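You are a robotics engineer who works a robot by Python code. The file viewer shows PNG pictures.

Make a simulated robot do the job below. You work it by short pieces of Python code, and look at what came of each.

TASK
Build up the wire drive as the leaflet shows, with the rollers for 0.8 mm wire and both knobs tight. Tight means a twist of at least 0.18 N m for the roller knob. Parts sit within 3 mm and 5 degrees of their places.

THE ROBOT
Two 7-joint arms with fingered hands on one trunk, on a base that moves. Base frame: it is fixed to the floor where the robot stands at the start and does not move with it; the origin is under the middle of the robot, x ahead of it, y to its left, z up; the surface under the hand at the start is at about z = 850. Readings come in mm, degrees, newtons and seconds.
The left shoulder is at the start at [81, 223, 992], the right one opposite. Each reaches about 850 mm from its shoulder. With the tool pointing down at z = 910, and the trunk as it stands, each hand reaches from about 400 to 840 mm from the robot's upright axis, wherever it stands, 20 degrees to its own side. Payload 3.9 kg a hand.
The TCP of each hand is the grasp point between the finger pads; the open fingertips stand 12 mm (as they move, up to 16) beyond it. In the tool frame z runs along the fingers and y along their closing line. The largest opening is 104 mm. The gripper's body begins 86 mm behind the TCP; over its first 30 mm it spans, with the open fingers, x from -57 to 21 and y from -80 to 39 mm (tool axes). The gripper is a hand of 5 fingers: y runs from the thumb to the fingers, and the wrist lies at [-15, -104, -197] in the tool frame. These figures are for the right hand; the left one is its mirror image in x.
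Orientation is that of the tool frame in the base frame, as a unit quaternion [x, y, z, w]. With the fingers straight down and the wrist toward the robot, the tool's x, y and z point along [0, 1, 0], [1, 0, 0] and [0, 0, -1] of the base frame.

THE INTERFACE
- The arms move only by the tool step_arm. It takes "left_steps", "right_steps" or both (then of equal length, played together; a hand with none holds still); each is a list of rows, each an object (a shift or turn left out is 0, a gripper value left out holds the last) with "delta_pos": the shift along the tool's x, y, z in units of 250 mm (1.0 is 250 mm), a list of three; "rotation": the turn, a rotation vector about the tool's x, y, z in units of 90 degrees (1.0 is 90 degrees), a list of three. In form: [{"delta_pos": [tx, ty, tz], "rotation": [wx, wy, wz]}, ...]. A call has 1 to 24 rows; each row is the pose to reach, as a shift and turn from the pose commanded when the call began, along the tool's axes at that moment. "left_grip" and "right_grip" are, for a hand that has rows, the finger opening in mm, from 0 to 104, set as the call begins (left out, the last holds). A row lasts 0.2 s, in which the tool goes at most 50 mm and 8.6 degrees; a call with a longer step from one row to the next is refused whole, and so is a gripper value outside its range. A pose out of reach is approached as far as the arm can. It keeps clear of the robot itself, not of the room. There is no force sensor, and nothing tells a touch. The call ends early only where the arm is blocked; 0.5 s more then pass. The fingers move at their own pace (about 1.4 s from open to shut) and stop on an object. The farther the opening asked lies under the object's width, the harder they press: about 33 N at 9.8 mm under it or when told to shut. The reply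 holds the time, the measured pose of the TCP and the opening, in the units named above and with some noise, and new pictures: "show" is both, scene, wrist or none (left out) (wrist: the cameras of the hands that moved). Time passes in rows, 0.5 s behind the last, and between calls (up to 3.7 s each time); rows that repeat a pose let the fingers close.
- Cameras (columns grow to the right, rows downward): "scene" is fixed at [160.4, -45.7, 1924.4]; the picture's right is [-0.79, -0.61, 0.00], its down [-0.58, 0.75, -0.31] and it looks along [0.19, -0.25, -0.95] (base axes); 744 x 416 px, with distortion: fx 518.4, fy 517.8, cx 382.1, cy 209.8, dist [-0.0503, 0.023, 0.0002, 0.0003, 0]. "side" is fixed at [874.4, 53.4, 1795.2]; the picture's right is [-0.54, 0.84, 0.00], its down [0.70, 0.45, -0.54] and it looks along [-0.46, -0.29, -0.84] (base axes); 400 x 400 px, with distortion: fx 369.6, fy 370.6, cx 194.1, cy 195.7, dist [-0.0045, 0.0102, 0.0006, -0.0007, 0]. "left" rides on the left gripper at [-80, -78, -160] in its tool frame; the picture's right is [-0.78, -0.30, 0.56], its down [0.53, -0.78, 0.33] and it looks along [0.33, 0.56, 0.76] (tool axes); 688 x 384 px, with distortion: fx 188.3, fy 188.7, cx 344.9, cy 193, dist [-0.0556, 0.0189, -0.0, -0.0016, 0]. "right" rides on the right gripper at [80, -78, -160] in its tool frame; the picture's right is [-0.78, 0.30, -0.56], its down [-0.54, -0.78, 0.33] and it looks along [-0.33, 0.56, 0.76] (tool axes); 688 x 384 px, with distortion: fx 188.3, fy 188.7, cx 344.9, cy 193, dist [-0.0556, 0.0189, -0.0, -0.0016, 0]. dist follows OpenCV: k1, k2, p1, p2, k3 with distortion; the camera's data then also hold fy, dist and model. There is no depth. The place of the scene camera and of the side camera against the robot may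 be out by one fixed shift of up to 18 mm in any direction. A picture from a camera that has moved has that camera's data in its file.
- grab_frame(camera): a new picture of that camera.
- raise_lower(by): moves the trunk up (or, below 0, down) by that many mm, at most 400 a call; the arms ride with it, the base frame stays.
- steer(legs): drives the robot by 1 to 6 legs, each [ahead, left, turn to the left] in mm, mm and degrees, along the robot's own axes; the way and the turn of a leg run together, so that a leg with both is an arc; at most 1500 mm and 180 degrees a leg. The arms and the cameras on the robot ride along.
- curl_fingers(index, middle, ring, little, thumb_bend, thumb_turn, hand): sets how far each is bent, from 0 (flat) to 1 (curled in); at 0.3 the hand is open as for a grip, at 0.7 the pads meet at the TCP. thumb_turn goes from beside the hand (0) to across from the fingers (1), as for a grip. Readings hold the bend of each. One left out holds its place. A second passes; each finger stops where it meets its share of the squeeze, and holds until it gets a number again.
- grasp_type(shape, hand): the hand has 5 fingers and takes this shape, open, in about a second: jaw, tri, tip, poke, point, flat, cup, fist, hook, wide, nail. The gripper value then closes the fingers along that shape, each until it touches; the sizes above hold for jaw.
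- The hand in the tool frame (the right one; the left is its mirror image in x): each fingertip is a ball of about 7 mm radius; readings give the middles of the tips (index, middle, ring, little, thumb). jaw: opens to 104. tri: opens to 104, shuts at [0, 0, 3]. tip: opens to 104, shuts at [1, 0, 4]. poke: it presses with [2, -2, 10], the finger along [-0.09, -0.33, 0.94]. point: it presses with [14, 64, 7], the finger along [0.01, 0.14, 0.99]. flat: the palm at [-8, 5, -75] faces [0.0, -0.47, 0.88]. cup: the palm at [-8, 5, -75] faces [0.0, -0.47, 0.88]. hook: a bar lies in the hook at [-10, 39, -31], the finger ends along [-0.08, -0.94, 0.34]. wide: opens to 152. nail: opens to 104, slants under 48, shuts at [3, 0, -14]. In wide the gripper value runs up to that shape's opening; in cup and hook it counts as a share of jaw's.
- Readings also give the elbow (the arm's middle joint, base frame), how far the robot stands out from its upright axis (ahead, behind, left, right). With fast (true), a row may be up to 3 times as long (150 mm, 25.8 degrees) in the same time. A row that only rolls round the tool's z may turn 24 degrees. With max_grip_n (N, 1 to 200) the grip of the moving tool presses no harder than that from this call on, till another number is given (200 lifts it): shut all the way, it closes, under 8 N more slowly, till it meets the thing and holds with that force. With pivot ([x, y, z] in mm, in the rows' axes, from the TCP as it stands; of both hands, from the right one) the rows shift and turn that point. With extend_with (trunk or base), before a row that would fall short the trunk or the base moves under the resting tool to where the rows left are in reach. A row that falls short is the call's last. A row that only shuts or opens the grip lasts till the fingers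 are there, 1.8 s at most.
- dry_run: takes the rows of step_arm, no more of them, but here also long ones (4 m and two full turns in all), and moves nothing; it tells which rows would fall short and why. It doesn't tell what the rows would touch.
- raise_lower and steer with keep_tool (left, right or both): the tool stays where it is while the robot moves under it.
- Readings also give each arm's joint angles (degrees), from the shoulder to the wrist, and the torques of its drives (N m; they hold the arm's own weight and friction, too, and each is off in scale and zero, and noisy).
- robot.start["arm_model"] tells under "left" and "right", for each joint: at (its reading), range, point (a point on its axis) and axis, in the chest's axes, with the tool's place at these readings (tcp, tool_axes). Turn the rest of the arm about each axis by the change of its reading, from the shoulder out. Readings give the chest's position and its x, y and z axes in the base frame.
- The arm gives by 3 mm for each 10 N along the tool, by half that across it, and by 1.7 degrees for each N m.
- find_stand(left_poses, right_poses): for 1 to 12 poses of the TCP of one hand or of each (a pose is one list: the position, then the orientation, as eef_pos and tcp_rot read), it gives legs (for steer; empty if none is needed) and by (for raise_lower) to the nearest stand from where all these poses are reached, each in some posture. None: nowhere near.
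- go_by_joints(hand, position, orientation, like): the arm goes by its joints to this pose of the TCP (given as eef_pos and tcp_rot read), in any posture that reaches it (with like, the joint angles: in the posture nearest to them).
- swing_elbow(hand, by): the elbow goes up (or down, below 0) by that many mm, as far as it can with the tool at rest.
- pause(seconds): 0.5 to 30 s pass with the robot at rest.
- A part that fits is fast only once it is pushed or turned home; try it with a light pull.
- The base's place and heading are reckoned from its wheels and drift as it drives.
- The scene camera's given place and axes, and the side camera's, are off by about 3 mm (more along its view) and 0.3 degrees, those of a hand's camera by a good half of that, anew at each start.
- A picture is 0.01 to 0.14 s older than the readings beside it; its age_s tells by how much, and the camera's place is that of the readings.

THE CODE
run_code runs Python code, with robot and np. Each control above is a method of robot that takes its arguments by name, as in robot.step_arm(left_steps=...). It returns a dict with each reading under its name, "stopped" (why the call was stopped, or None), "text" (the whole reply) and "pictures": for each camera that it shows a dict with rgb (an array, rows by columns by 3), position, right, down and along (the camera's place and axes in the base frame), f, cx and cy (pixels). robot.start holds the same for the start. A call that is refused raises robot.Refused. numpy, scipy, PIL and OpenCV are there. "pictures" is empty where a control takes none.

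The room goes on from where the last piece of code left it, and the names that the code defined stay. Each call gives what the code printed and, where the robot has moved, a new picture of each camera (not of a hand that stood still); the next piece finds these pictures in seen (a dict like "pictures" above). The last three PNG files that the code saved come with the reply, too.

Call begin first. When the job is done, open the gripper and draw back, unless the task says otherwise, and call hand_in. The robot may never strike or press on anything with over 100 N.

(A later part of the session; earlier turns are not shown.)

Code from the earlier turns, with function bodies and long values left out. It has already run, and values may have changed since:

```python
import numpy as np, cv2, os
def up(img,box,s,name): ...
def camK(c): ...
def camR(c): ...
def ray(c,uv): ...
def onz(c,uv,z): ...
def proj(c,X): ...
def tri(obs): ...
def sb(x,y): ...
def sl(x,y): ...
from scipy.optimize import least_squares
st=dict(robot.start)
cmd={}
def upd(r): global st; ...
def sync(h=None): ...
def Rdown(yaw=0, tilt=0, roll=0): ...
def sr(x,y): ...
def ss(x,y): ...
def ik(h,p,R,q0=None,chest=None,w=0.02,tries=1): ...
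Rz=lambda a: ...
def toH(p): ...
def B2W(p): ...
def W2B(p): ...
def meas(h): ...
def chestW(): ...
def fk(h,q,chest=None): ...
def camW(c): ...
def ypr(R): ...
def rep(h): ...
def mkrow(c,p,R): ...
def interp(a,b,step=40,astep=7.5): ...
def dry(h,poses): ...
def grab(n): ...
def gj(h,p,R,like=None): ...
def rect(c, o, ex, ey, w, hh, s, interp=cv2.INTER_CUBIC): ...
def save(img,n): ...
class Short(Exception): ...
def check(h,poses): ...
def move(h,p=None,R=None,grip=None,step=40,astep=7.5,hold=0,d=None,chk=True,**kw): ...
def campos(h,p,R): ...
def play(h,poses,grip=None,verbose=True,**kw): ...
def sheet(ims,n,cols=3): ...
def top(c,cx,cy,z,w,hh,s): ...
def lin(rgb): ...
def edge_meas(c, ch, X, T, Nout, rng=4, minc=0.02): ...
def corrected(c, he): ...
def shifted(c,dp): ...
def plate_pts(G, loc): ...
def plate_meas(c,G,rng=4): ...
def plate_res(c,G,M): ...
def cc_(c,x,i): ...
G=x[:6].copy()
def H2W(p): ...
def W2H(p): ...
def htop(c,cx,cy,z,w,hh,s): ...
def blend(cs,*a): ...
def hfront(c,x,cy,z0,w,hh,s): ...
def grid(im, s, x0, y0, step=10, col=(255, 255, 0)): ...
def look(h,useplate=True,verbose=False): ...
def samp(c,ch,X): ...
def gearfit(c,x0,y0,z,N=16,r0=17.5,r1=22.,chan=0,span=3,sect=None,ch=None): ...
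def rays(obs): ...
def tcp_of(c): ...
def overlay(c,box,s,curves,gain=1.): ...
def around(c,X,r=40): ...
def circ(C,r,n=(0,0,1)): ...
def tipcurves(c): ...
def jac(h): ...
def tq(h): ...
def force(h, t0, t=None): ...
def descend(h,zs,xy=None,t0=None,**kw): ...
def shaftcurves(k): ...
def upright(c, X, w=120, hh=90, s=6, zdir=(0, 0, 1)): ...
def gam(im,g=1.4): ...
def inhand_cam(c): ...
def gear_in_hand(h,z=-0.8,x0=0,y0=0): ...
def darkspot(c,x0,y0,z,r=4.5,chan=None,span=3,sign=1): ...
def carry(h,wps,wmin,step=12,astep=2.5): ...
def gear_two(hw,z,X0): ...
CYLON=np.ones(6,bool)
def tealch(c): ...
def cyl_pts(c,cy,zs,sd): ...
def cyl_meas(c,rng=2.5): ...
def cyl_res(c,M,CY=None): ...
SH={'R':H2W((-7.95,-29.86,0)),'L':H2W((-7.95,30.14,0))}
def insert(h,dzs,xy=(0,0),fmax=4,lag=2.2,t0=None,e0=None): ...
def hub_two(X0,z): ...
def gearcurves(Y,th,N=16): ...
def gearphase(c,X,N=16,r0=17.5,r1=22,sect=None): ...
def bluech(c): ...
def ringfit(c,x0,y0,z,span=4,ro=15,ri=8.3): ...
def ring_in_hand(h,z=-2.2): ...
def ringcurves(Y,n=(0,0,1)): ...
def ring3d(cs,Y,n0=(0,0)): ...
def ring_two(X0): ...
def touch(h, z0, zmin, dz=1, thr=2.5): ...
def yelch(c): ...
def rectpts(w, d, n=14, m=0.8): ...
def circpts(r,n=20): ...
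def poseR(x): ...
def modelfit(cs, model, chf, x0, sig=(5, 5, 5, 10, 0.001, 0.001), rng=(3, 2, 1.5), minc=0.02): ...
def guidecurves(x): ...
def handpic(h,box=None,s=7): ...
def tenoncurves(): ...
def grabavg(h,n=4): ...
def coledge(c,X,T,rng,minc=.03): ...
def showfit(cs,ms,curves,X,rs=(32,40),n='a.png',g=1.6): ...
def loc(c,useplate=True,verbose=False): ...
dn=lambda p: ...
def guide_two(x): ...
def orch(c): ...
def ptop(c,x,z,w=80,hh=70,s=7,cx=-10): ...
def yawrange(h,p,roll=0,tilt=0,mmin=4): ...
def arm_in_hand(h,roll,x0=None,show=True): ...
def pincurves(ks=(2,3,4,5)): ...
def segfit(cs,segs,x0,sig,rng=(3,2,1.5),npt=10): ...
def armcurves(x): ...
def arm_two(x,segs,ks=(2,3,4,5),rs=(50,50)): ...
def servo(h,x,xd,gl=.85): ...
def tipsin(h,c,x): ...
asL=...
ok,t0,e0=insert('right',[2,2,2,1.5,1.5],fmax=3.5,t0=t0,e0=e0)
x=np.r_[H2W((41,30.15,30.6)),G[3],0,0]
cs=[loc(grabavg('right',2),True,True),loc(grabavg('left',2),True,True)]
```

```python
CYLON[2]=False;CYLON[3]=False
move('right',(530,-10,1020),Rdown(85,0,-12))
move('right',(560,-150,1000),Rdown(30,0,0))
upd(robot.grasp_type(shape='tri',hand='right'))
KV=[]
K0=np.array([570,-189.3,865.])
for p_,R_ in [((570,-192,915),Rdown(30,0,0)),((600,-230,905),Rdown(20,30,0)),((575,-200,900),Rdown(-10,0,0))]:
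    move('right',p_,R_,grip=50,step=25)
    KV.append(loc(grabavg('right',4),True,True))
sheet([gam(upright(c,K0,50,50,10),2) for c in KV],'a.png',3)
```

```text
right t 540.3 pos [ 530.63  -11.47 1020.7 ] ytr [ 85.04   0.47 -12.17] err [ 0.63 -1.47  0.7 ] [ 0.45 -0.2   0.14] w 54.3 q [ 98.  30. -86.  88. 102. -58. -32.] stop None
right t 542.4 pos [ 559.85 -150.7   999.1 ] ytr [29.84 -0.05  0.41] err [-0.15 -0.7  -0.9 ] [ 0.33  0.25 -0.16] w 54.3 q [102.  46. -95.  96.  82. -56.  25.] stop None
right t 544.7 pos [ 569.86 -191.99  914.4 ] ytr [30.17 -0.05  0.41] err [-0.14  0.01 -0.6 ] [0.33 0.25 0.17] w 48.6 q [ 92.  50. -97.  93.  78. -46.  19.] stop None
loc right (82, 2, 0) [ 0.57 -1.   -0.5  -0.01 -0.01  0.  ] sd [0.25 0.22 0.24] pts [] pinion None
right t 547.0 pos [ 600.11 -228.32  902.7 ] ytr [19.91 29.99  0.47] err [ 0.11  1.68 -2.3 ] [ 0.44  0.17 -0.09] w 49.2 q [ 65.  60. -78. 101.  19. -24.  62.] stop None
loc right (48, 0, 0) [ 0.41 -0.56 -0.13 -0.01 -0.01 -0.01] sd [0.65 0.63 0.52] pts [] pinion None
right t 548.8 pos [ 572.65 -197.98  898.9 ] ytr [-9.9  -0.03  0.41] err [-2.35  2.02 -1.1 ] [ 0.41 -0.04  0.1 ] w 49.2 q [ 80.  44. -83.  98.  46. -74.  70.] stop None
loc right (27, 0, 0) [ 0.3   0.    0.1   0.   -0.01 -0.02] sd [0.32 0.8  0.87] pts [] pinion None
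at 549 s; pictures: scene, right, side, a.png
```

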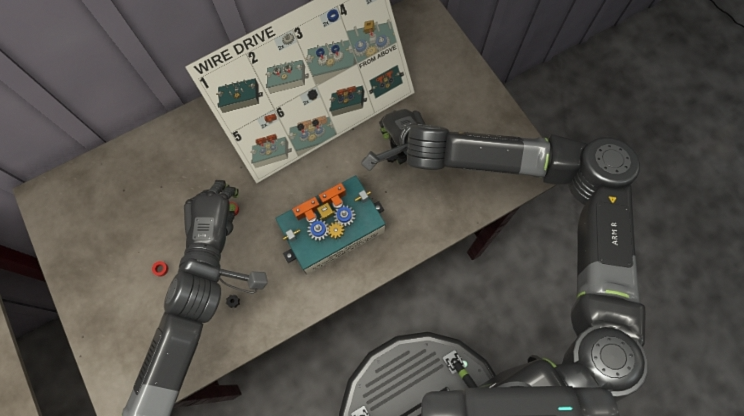

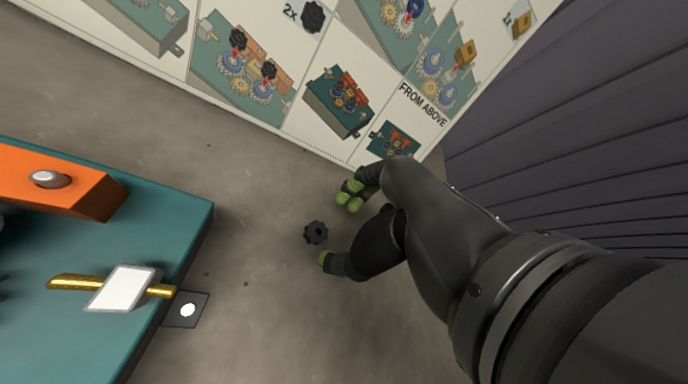

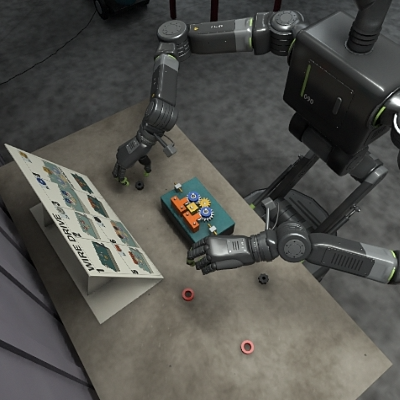

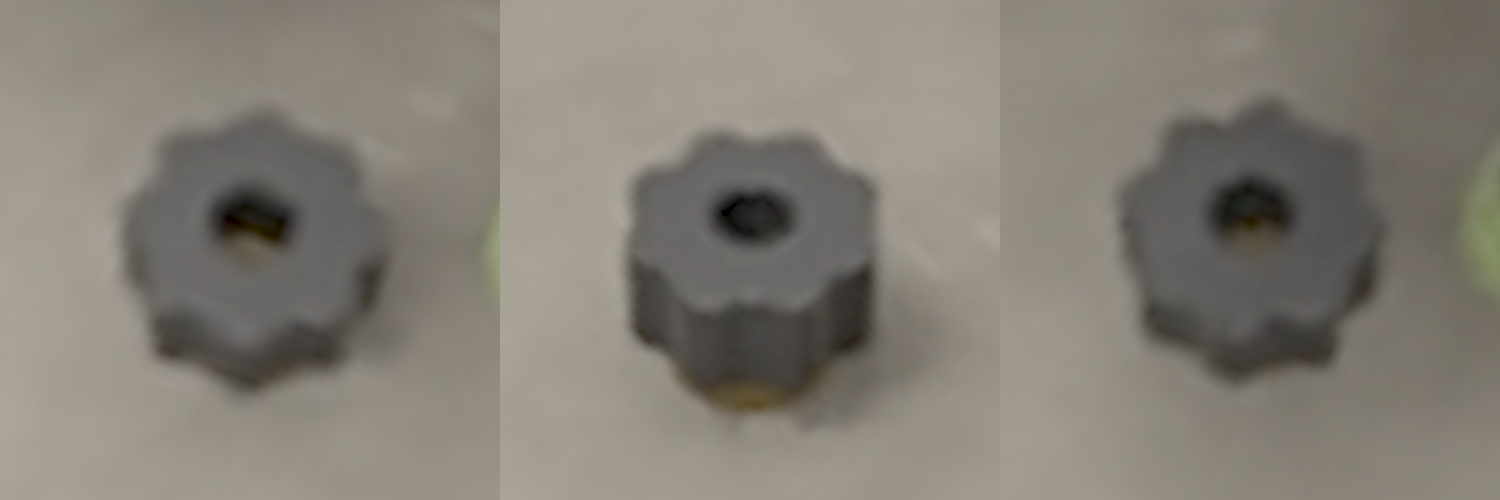

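```python
ob=[(c,darkspot(c,570,-189.3,870,r=4.2)[0]) for c in KV];Y,e=rays(ob);print(Y,e,[o[1] for o in ob])
def star(X,ph,r0=11,r1=13,n=(0,0,1)):
    a=np.linspace(0,2*np.pi,129);r=(r0+r1)/2+(r1-r0)/2*np.cos(8*(a-np.radians(ph)))
    return np.c_[r*np.cos(a),r*np.sin(a),0*a]+X
ims=[]
for c in KV:
    ims.append(overlay(c,around(c,Y-[0,0,7],22),12,[(circ(Y,13),(255,0,0)),(circ(Y,4.2),(255,0,0)),(circ(Y-[0,0,13],13),(0,255,0)),(circ(np.r_[Y[:2],850.3],10),(0,255,255))],2))
sheet(ims,'a.png',3)
```

```text
[ 570.41 -189.87  869.99] [0.34 0.56 0.81] [array([ 570.35, -189.52,  870.  ]), array([ 569.7 , -189.64,  870.  ]), array([ 570.91, -190.63,  870.  ])]
at 549 s; pictures: a.png
```

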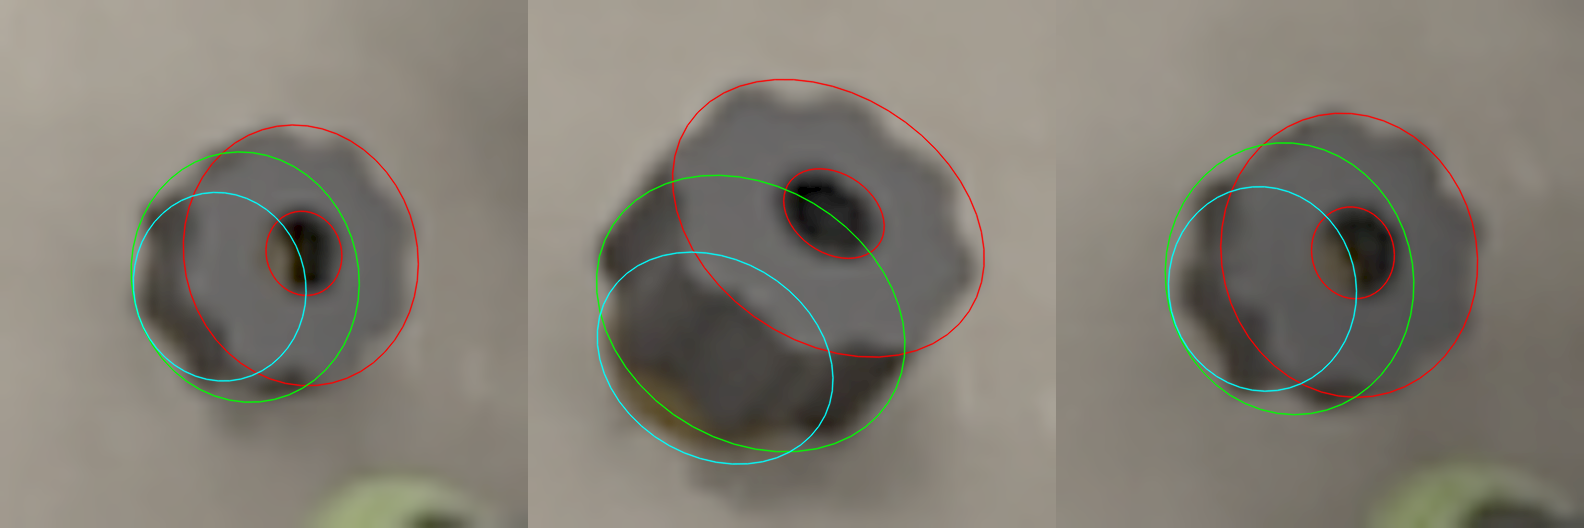

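```python
KG=dict(r0=10.8,r1=12.6,hb=12.,ht=19.,rc=8.3,rh=4.0)
def kstar(g,n=96):
    a=np.arange(n)*2*np.pi/n;m=(g['r0']+g['r1'])/2;A=(g['r1']-g['r0'])/2
    r=m+A*np.cos(8*a);dr=-8*A*np.sin(8*a)
    P=np.c_[r*np.cos(a),r*np.sin(a),0*a];T=np.c_[dr*np.cos(a)-r*np.sin(a),dr*np.sin(a)+r*np.cos(a),0*a];T/=np.linalg.norm(T,axis=1)[:,None]
    return a,P,T
def knobcurves(x,g=None):
    g=g or KG;R=poseR(x);a,P,T=kstar(g);P=np.vstack([P,P[:1]]);n=R.apply([0,0,1.])
    return [(R.apply(P)+x[:3],(0,255,255)),(R.apply(P-[0,0,g['hb']])+x[:3],(0,128,255)),(circ(x[:3],g['rh'],n),(0,255,255)),(circ(x[:3]-n*g['ht'],g['rc'],n),(255,0,255))]
def occl(c,X,caps):
    # True where the sight line to X passes through one of the capsules (A,B,r)
    o=np.zeros(len(X),bool);C=c['position']
    for A,B,r in caps:
        for u in np.linspace(0,1,12):
            Q=A+(B-A)*u;d=X-C;L=np.linalg.norm(d,axis=1);d=d/L[:,None];t=d@(Q-C)
            o|=(np.linalg.norm(C+d*t[:,None]-Q,axis=1)<r)&(t<L+6)
    return o
def kpts(c,x,g,sel=None):
    a,P,T=kstar(g);R=poseR(x);v=R.inv().apply(c['position']-x[:3]);az=np.arctan2(v[1],v[0])
    b=np.arange(24)*2*np.pi/24;N=np.c_[np.cos(b),np.sin(b),0*b];Tn=np.c_[-np.sin(b),np.cos(b),0*b]
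    Ps=np.vstack([P,P-[0,0,g['hb']],N*g['rh'],N*g['rc']-[0,0,g['ht']]]);Ts=np.vstack([T,T,Tn,Tn])
    el=np.hypot(v[0],v[1])/max(v[2],1)
    colvis=(g['rc']*np.cos(b-az)+el*(g['ht']-g['hb']))**2+(g['rc']*np.sin(b-az))**2>(g['r1']+.8)**2
    vis=np.r_[np.cos(a-az)<(1.1 if sel=='all' else .15),np.cos(a-az)>.35,np.cos(b-az)<.3,colvis&(np.cos(b-az)>.3)]
    return Ps,Ts,vis
def knobfit(cs,x0,sig,g=None,free=(),caps=(),rng=(3,2,1.5),sel=None,verbose=True):
    g=dict(g or KG);x0=np.array(x0,float);x=x0.copy();sig=np.array(sig,float);g0=dict(g)
    for rg in rng:
        R=poseR(x);ms=[]
        for c in cs:
            Ps,Ts,vis=kpts(c,x,g,sel);X=R.apply(Ps)+x[:3];uv,nn,ok=coledge(c,X,R.apply(Ts),rg);ok&=vis&~occl(c,X,caps);ms.append((c,np.where(ok)[0],uv[ok],nn[ok]))
        def f(p):
            gg=dict(g);gg.update(zip(free,p[6:]));R=poseR(p)
            return np.concatenate([((proj(c,R.apply(kpts(c,x,gg)[0][i])+p[:3])-uv)*nn).sum(1)/.35 for c,i,uv,nn in ms if len(i)]+[(p[:6]-x0)/sig,[(p[6+j]-g0[k])/1.5 for j,k in enumerate(free)]])
        s=least_squares(f,np.r_[x,[g[k] for k in free]],loss='cauchy');x=s.x[:6];g.update(zip(free,s.x[6:]))
    sd=np.sqrt(np.diag(np.linalg.inv(s.jac.T@s.jac)))
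    if verbose:print('knob W',x[:3],'H',W2H(x[:3]),'ph',round(x[3],1),'lean',x[4:],{k:round(g[k],2) for k in free},'n',[len(m[1]) for m in ms],'med',round(np.median(np.abs(s.fun))*.35,2),'sd',sd[:6])
    return x,ms,g,s.cost/len(s.fun)
best=min((knobfit(KV,np.r_[Y-[0,0,.5],ph,0,0],(2,2,2,20,.01,.01),verbose=False) for ph in (0,11,22,34)),key=lambda r:r[3])
xk,ms,g,_=knobfit(KV,best[0],(2,2,2,20,.01,.01),free=('r0','r1','hb','rh','rc'))
showfit(KV[:2],ms[:2],knobcurves(xk,g),xk[:3]-[0,0,7],(22,22),g=2)
print(st['right_fingertips'])
```

```text
knob W [ 570.39 -189.87  869.16] H [  78.31 -192.72  -39.04] ph 29.0 lean [-0.  0.] {'r0': np.float64(11.87), 'r1': np.float64(13.02), 'hb': np.float64(11.17), 'rh': np.float64(3.92), 'rc': np.float64(8.93)} n [104, 109, 104] med 0.21 sd [0.11 0.06 0.17 0.77 0.01 0.01]
[[9.7, 32.0, 4.1], [-9.6, 31.9, 3.9], [-24.9, -6.6, -55.7], [-37.5, -7.0, -61.7], [0.1, -32.6, 3.3]]
at 549 s; pictures: a.png
```

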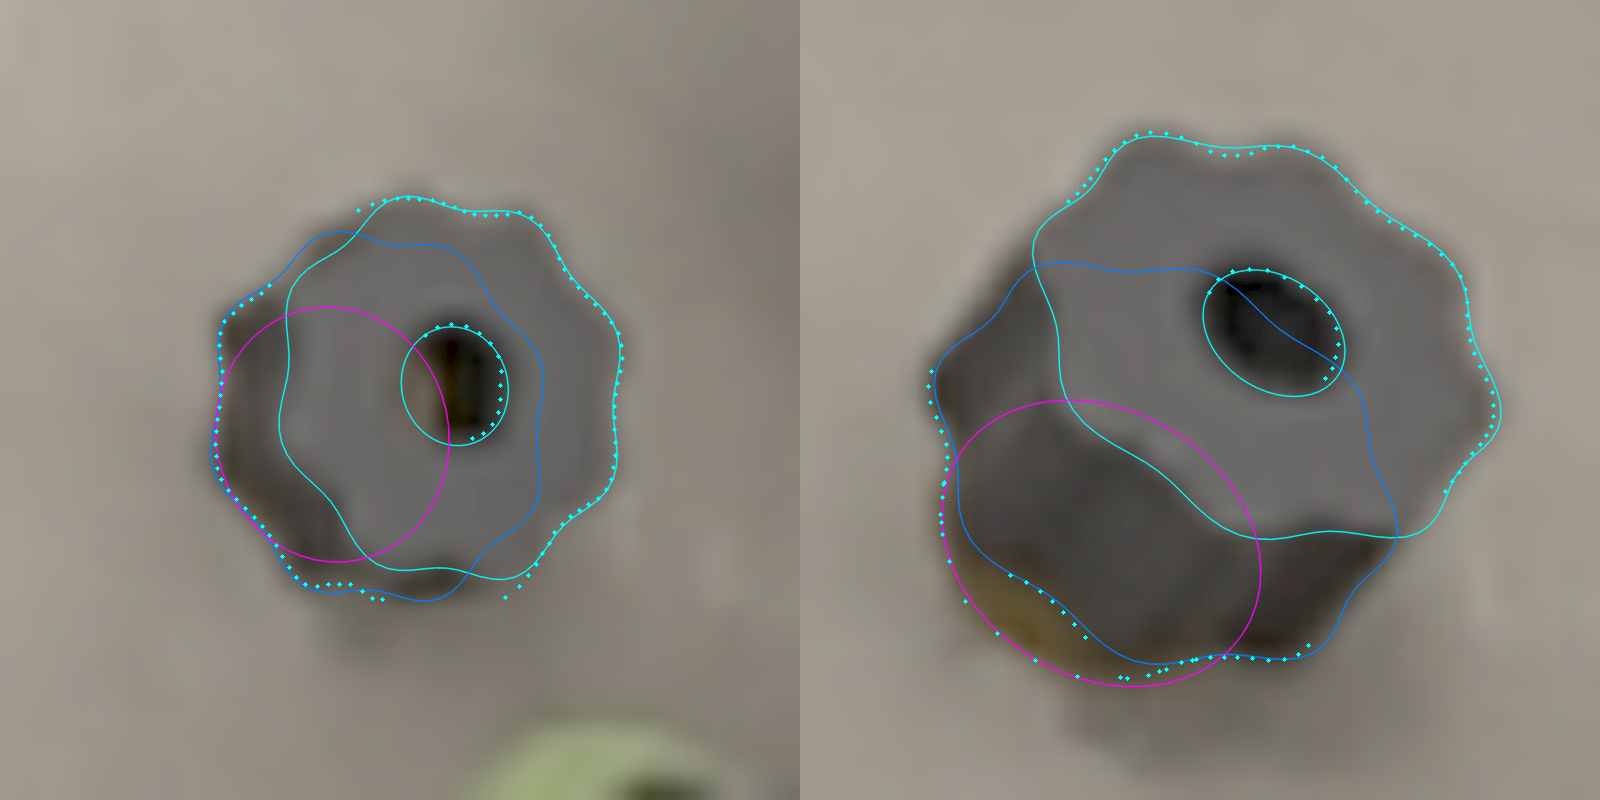

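```python
KG.update(r0=11.7,r1=13.1,hb=11.5,rc=9.0,ht=19.3)
def tips3(h,c,X,yaw):
    p,R=tcp_of(c);return np.array([Rz(-yaw).apply(p+R.apply(st[h+'_fingertips'][i])-X) for i in (0,1,4)]).round(1)
def fcaps(h,c):
    p,R=tcp_of(c);T=np.array(st[h+'_fingertips']);out=[]
    for i,d in ((0,(0,.6,-.8)),(1,(0,.6,-.8)),(4,(0,-.4,-.9))):
        out.append((p+R.apply(T[i]),p+R.apply(T[i]+45*np.array(d)),10.5))
    return out
yk=29.
tg=xk[:3]-Rz(yk).apply([2,0,0])
move('right',(tg[0],tg[1],905),Rdown(yk),grip=42,step=15)
move('right',(tg[0],tg[1],884),step=8)
c=loc(grabavg('right',2),True,True)
xk2,ms,_,_=knobfit([c],xk,(3,3,.01,5,.01,.01),caps=fcaps('right',c))
tp=tips3('right',c,xk2[:3],yk);print(tp)
p,R=tcp_of(c);d=xk2[:3]-Rz(yk).apply([2,0,0])-p;d[2]=867.5-p[2];print(d)
move('right',d=d,step=5)
c=loc(grabavg('right',2),True,True)
xk2,ms,_,_=knobfit([c],xk2,(3,3,.01,5,.01,.01),caps=fcaps('right',c))
print(tips3('right',c,xk2[:3],yk))
showfit([c],ms,knobcurves(xk2)+tipcurves(c),xk2[:3]-[0,0,7],(40,),g=2)
```

```text
right t 550.4 pos [ 567.77 -190.57  903.2 ] ytr [29.11 -0.    0.  ] err [-0.87  0.27 -1.8 ] [-0.    0.    0.11] w 41.8 q [ 81.  49. -83.  94.  71. -53.  19.] stop None
right t 551.5 pos [ 568.05 -190.46  883.  ] ytr [28.79 -0.07  0.25] err [-0.59  0.38 -1.  ] [ 0.18  0.18 -0.21] w 41.8 q [ 79.  49. -83.  93.  69. -51.  20.] stop None
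loc right (76, 2, 0) [ 1.1  -1.47  0.7  -0.01 -0.02 -0.05] sd [0.24 0.18 0.21] pts [] pinion None
knob W [ 570.4  -189.68  869.16] H [  78.33 -192.54  -39.04] ph 29.4 lean [-0.  0.] {} n [107] med 0.15 sd [0.08 0.08 0.01 0.96 0.01 0.01]
[[ 25.5   9.2   8.6]
 [ 25.6  -8.1   8. ]
 [-30.3   0.5   9.8]]
[  0.69  -0.74 -14.01]
right t 552.4 pos [ 568.4  -189.99  867.3 ] ytr [28.79 -0.07  0.25] err [-0.93  1.59 -2.69] [ 0.18  0.18 -0.21] w 41.8 q [ 77.  49. -84.  92.  68. -49.  20.] stop None
loc right (74, 0, 0) [ 0.4  -0.64 -0.04 -0.01  0.03 -0.17] sd [0.58 0.44 0.7 ] pts [] pinion None
knob W [ 570.5  -189.69  869.16] H [  78.42 -192.54  -39.04] ph 27.3 lean [-0.  0.] {} n [104] med 0.22 sd [0.09 0.08 0.01 1.15 0.01 0.01]
[[ 25.1   8.1  -6.2]
 [ 25.3  -9.2  -6.7]
 [-30.7  -0.6  -4.9]]
at 552 s; pictures: scene, right, side, a.png
```

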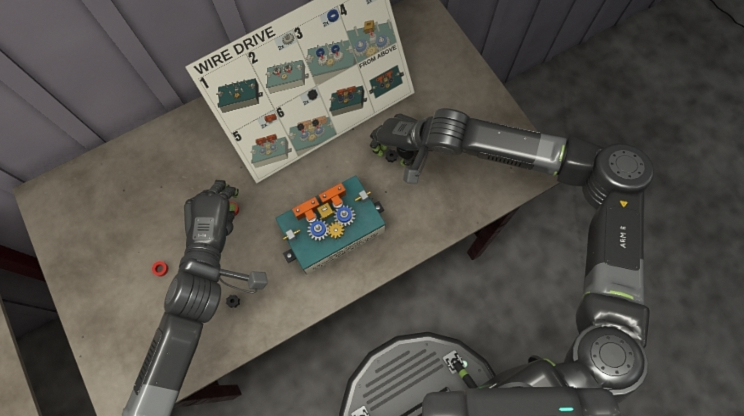

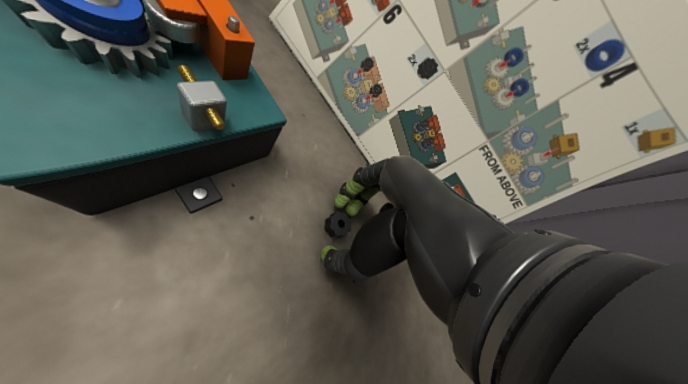

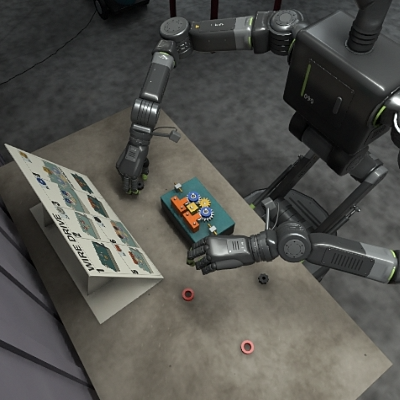

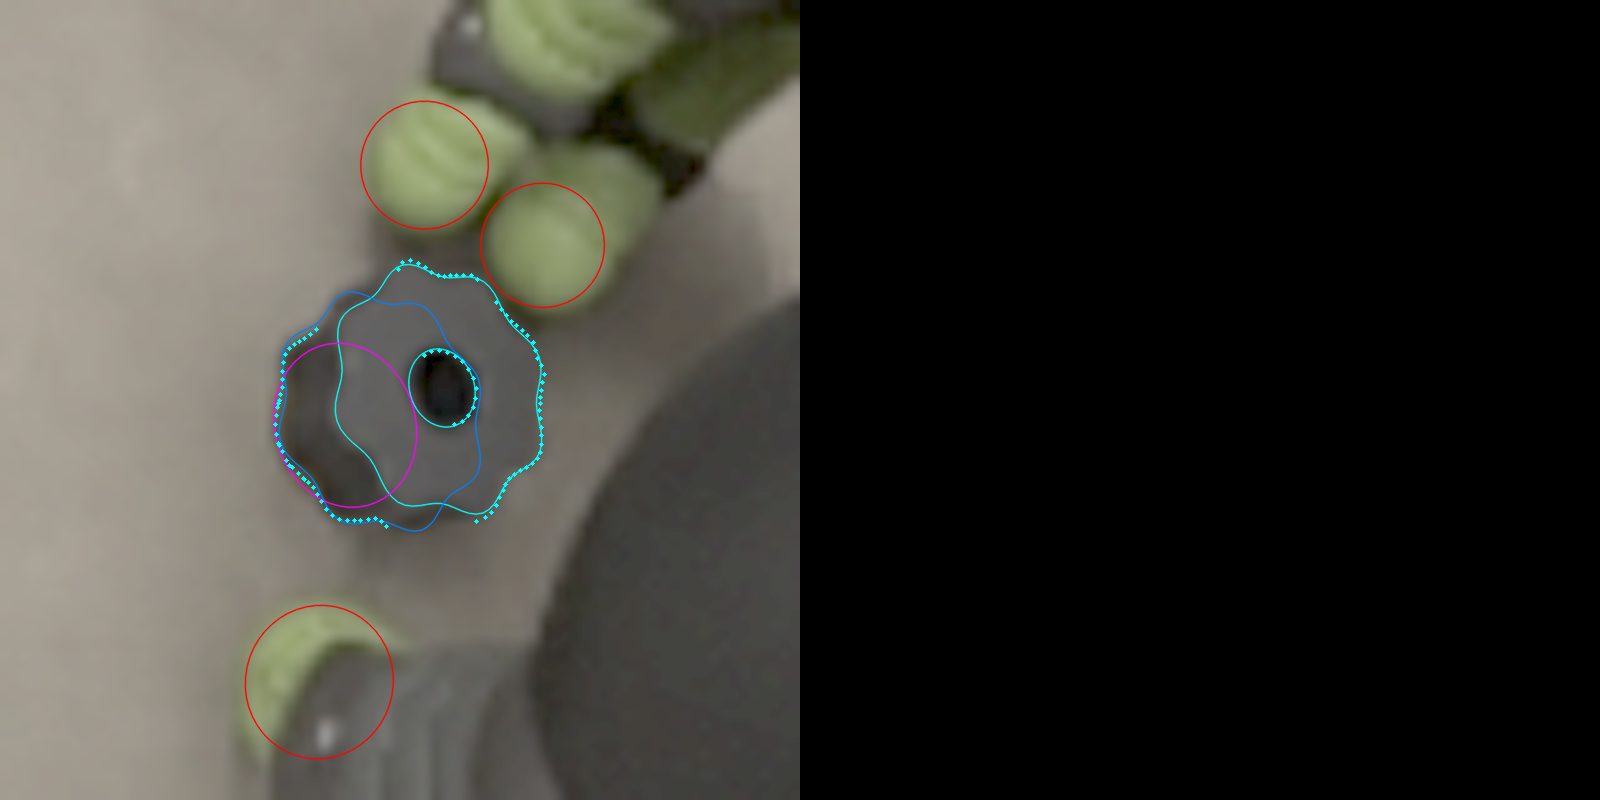

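```python
move('right',d=Rz(yk).apply([0.6,0.3,0.3]),step=3)
move('right',grip=0,hold=10,max_grip_n=7)
upd(robot.pause(seconds=1.5))
c=loc(grabavg('right',2))
xk2,ms,_,_=knobfit([c],xk2,(3,3,.01,5,.01,.01),caps=fcaps('right',c));print(tips3('right',c,xk2[:3],yk))
move('right',d=(0,0,5),step=1.7,hold=3)
upd(robot.pause(seconds=2))
c2=loc(grabavg('right',2))
xk3,ms2,_,_=knobfit([c2],xk2+[0,0,5,0,0,0],(3,3,.01,5,3,3),caps=fcaps('right',c2));print(tips3('right',c2,xk3[:3],yk))
box=around(c,xk2[:3]-[0,0,5],36)
sheet([overlay(c,box,10,knobcurves(xk2)+tipcurves(c),2),overlay(c2,box,10,knobcurves(xk3),2)],'a.png',2)
```

```text
right t 552.8 pos [ 568.78 -188.54  867.8 ] ytr [28.79 -0.07  0.25] err [-0.93  2.49 -2.49] [ 0.18  0.18 -0.21] w 41.8 q [ 77.  48. -84.  92.  68. -50.  20.] stop None
right t 556.2 pos [ 568.91 -188.6   868.  ] ytr [28.79 -0.07  0.25] err [-0.8   2.44 -2.29] [ 0.18  0.18 -0.21] w 18.1 q [ 77.  48. -84.  92.  68. -50.  20.] stop None
knob W [ 568.42 -190.71  869.16] H [  76.34 -193.55  -39.04] ph 29.5 lean [-0.  0.] {} n [60] med 0.12 sd [0.13 0.08 0.01 1.23 0.01 0.01]
[[ 15.1   8.8  -4.9]
 [ 16.1  -7.9  -4.9]
 [-18.1   1.5  -4.5]]
right t 559.0 pos [ 569.22 -190.41  873.1 ] ytr [28.79 -0.07  0.25] err [-0.48  0.62 -2.19] [ 0.18  0.18 -0.21] w 18.1 q [ 78.  49. -83.  92.  68. -50.  20.] stop None
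knob W [ 568.41 -190.29  874.16] H [  76.34 -193.12  -34.04] ph 28.5 lean [-2.68  4.37] {} n [65] med 0.17 sd [0.27 0.16 0.01 1.96 2.99 1.57]
[[ 15.7   8.4  -5.4]
 [ 15.9  -8.5  -6.5]
 [-17.1   0.5  -5.4]]
at 561 s; pictures: scene, right, side, a.png
```

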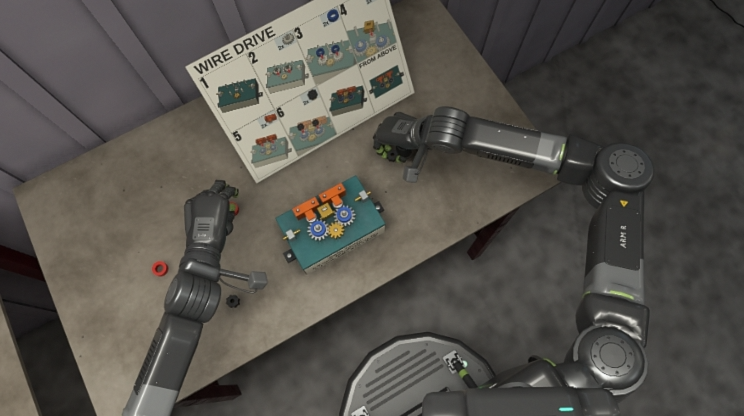

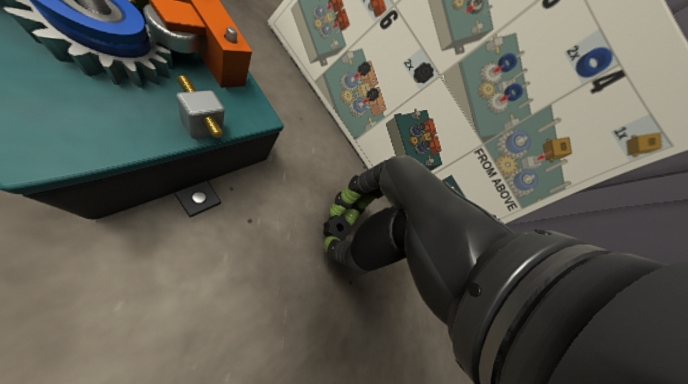

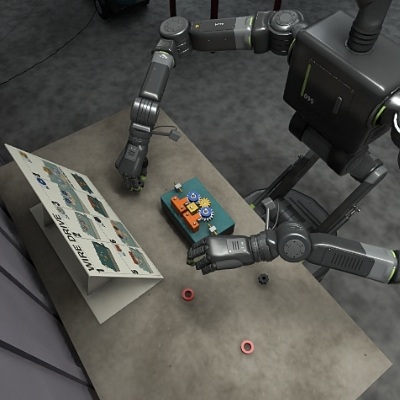

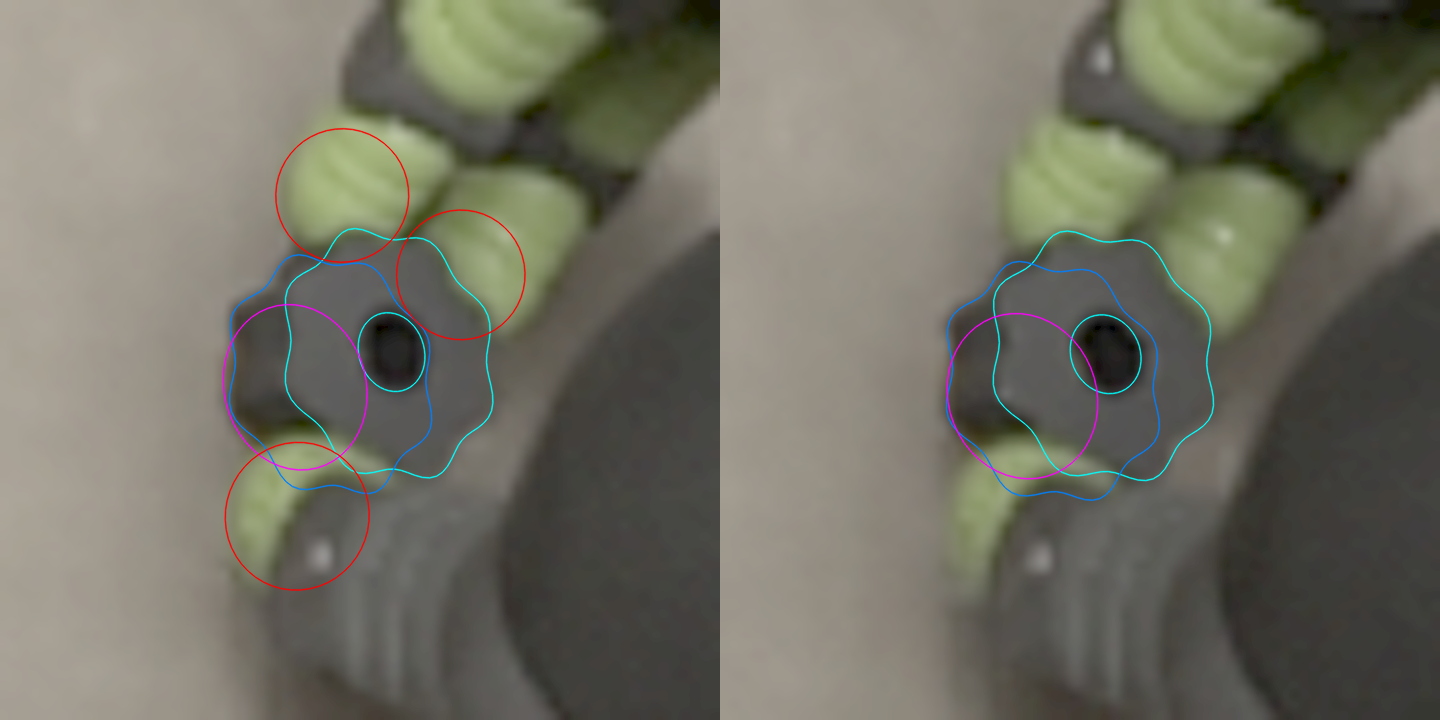

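```python
carry('right',[((569.7,-191,985),Rdown(29)),((SH['R'][0],SH['R'][1],985),Rdown(29))],14,step=10)
move('right',d=(0,0,-12),step=5)
move('left',(575,110,975),Rdown(-30,35),step=15)
for y_ in (170,160,150,140,-30,-40,-50,-60,-70):
    ps=interp(cmd['right'],(np.r_[SH['R'][:2],955],Rdown(y_)),200,40)
    print(y_,check('right',ps))
cs=[loc(grabavg('right',3),True,True),loc(grabavg('left',3),True,True)]
p,R=tcp_of(cs[0]);x=np.r_[p+[0,0,1.7],29,0,0];caps=fcaps('right',cs[0])
x,ms,_,_=knobfit(cs,x,(3,3,3,5,5,5),caps=caps)
showfit(cs,ms,knobcurves(x)+shaftcurves('R'),x[:3]-[0,0,14],(36,36),g=2)
```

```text
right t 563.6 pos [ 569.4  -192.17  983.1 ] ytr [28.79 -0.07  0.25] err [-0.3  -1.17 -1.9 ] [ 0.18  0.18 -0.21] w 16.8 q [ 88.  50. -79.  94.  77. -62.  18.] stop None
right t 568.0 pos [481.5  -25.03 985.5 ] ytr [28.79  0.01  0.16] err [-1.26  2.71  0.5 ] [ 0.15  0.07 -0.21] w 16.0 q [ 90.  34. -82. 111.  62. -73.  52.] stop None
right t 569.0 pos [481.74 -26.66 972.4 ] ytr [28.79 -0.07  0.25] err [-1.02  1.08 -0.6 ] [ 0.18  0.18 -0.21] w 15.8 q [ 89.  34. -83. 111.  60. -71.  52.] stop None
left t 570.3 pos [576.38 109.43 978.1 ] ytr [-29.99  35.3    0.  ] err [ 1.38 -0.57  3.1 ] [-0.15 -0.26  0.01] w 8.9 q [  60.   47.  -63.  110. -153.   36. -135.] stop None
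170 (True, 'every row is in reach')
160 (True, 'every row is in reach')
150 (True, 'every row is in reach')
140 (True, 'every row is in reach')
-30 (True, 'every row is in reach')
-40 (True, 'every row is in reach')
-50 (True, 'every row is in reach')
-60 (True, 'every row is in reach')
-70 (True, 'every row is in reach')
loc right (83, 0, 2) [-0.3  -1.65 -0.97 -0.03  0.01 -0.02] sd [0.29 0.33 0.23] pts [[0.09, -0.07], [-0.11, 0.11]] pinion -0.0
loc left (40, 10, 2) [-0.08  0.6  -1.    0.13  0.01  0.03] sd [0.17 0.23 0.26] pts [[-0.06, -0.13], [0.01, 0.02]] pinion -0.1
knob W [481.46 -27.92 972.16] H [ -9.25 -30.04  63.96] ph 27.3 lean [-0.33  2.42] {} n [54, 75] med 0.16 sd [0.11 0.11 0.1  0.87 0.7  0.52]
at 570 s; pictures: scene, right, left, side, a.png
```

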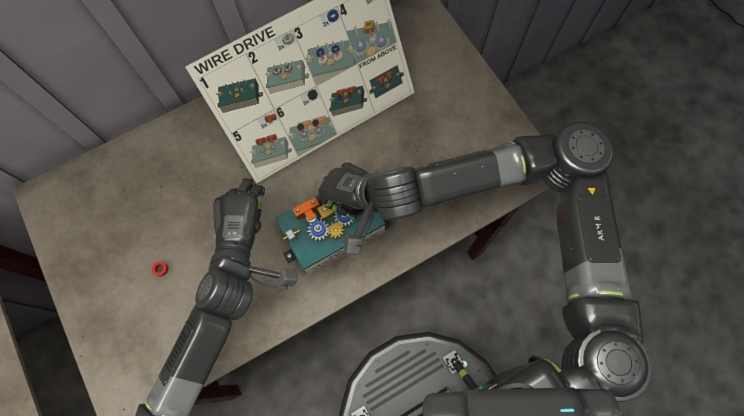

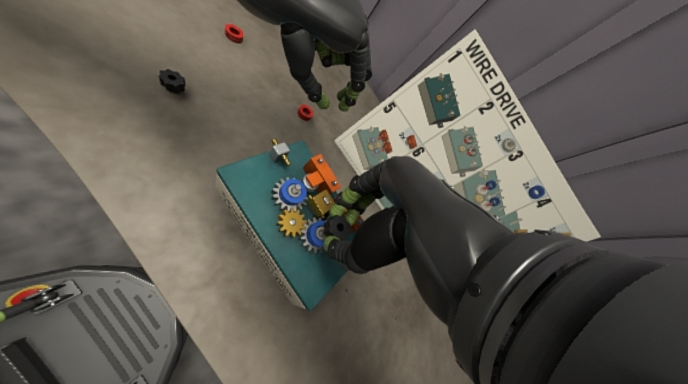

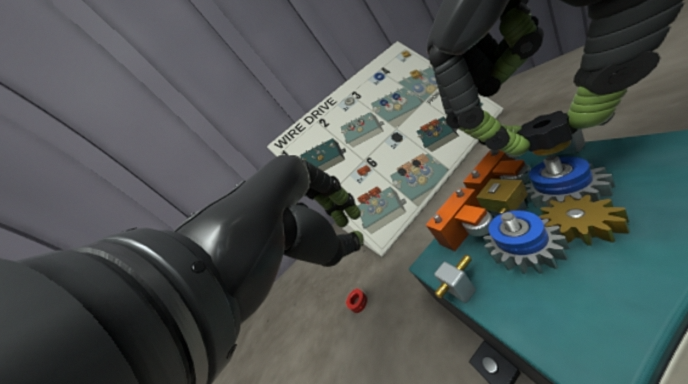

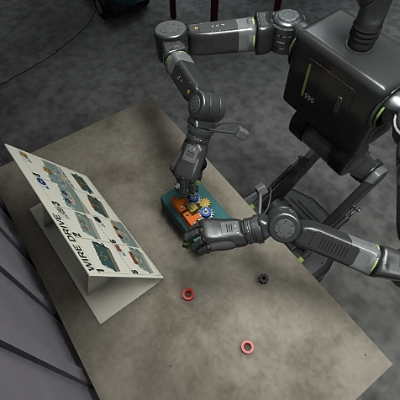

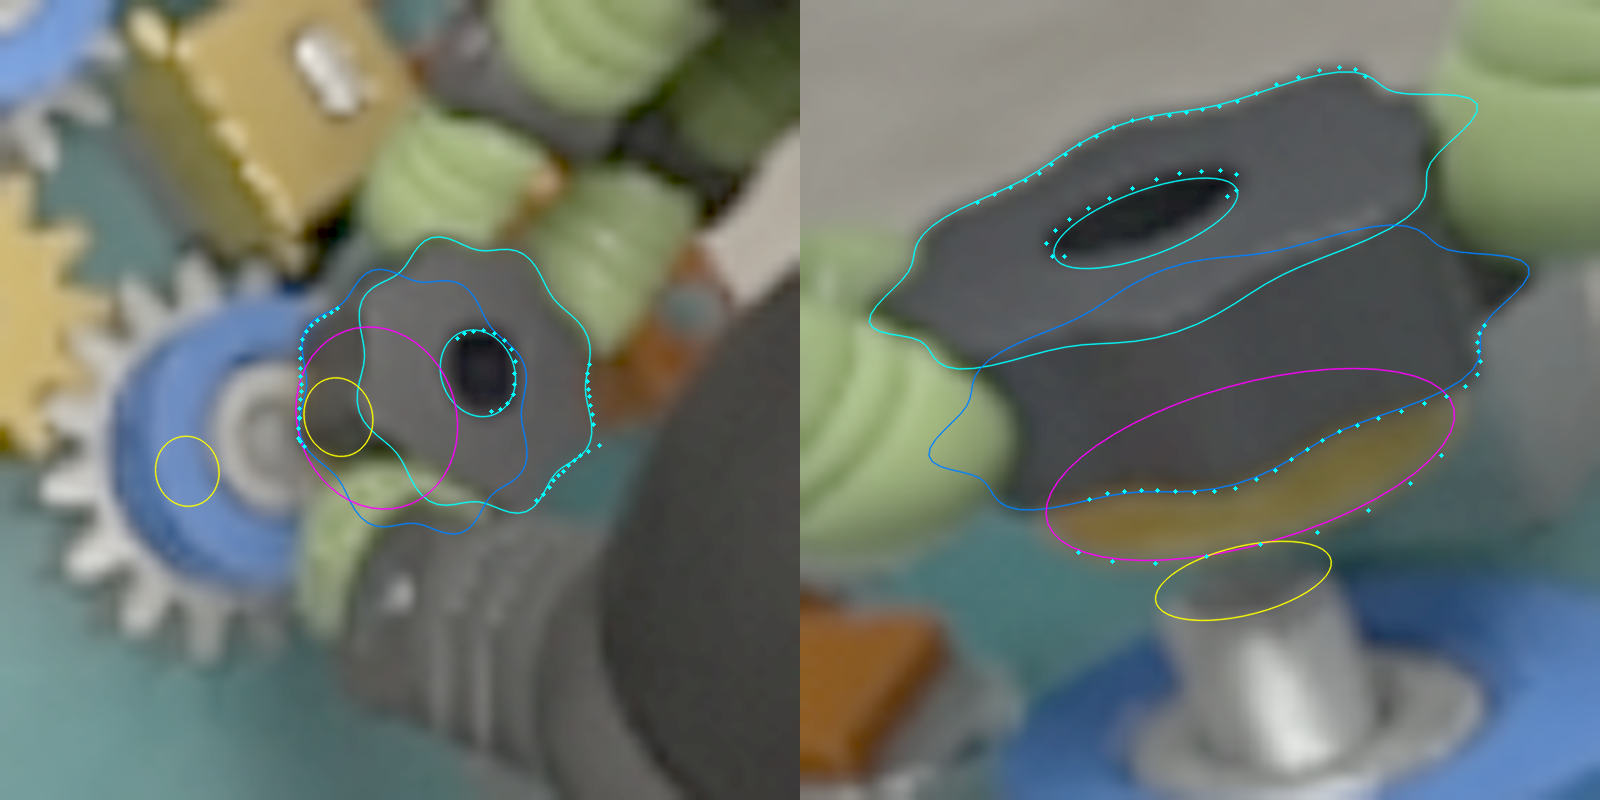

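```python
def inhand(c,x):
    p,R=tcp_of(c);return R.inv().apply(x[:3]-p),R.inv()*poseR(x)
def outhand(c,ih):
    p,R=tcp_of(c);Rk=R*ih[1];n=Rk.apply([0,0,1.]);e=Rk.apply([1.,0,0])
    return np.r_[p+R.apply(ih[0]),np.degrees(np.arctan2(e[1],e[0])),np.degrees(n[0]),np.degrees(n[1])]
KG.update(ht=19.8)
def knob_two(h,ih,show=True,k='R',sig=(2,2,2,4,4,4)):
    o='left' if h=='right' else 'right'
    cs=[loc(grabavg(h,3)),loc(grabavg(o,3))]
    x,ms,_,_=knobfit(cs,outhand(cs[0],ih),sig,caps=fcaps(h,cs[0]))
    ih2=inhand(cs[0],x);print('in hand',ih2[0],'axis',np.degrees(ih2[1].apply([0,0,1.])[:2]),'ph',round(x[3]-ypr(tcp_of(cs[0])[1])[0],1),'tcp-cmd',tcp_of(cs[0])[0]-cmd[h][0],'tips',[st[h+'_fingertips'][i] for i in(0,1,4)])
    if show:showfit(cs,ms,knobcurves(x)+shaftcurves(k),x[:3]-[0,0,14],(36,36),g=2,n=show if isinstance(show,str) else 'a.png')
    return x,ih2,cs
ih=inhand(cs[0],x);IH=[]
x,i_,cs=knob_two('right',ih,False);IH.append(i_)
move('right',R=Rdown(-10),astep=3)
x,i_,cs=knob_two('right',ih,'a.png');IH.append(i_)
move('right',R=Rdown(65),astep=3)
x,i_,cs=knob_two('right',ih,'b.png');IH.append(i_)
```

```text
knob W [481.49 -27.94 972.2 ] H [ -9.22 -30.05  64.  ] ph 27.1 lean [-0.44  2.54] {} n [54, 75] med 0.18 sd [0.11 0.11 0.1  0.89 0.69 0.51]
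in hand [-1.09 -0.78 -0.45] axis [2.63 0.77] ph -1.8 tcp-cmd [-1.11  1.13 -1.25] tips [[8.4, 13.9, 4.0], [-9.3, 15.2, 4.2], [1.0, -18.7, 3.2]]
right t 573.9 pos [482.22 -26.79 972.3 ] ytr [-9.96 -0.14  0.47] err [-0.54  0.95 -0.7 ] [0.48 0.05 0.04] w 16.8 q [ 90.  23. -84. 109.  52. -98.  92.] stop None
knob W [481.82 -28.07 972.5 ] H [ -8.9  -30.18  64.3 ] ph -10.1 lean [-0.51  1.14] {} n [59, 66] med 0.15 sd [0.12 0.14 0.12 0.95 0.66 0.49]
in hand [-1.27 -0.74 -0.45] axis [ 1.37 -0.92] ph -0.2 tcp-cmd [ 0.01  0.8  -0.95] tips [[8.4, 13.9, 4.0], [-9.3, 15.2, 4.2], [-0.2, -18.8, 3.5]]
right t 579.7 pos [482.54 -27.3  972.2 ] ytr [64.76  0.37  0.29] err [-0.22  0.43 -0.8 ] [ 0.46  0.1  -0.24] w 17.4 q [ 87.  36. -80. 101.  86. -60.   0.] stop None
knob W [481.86 -29.6  972.19] H [ -8.87 -31.72  63.99] ph 63.7 lean [-2.25  2.01] {} n [56, 58] med 0.22 sd [0.09 0.13 0.12 1.09 0.55 0.73]
in hand [-0.51 -1.5  -1.43] axis [3.16 1.17] ph -1.0 tcp-cmd [-0.73 -0.28 -2.23] tips [[8.4, 13.9, 4.0], [-9.2, 13.7, 4.6], [-0.3, -18.8, 3.0]]
at 580 s; pictures: scene, right, side, a.png, b.png
```

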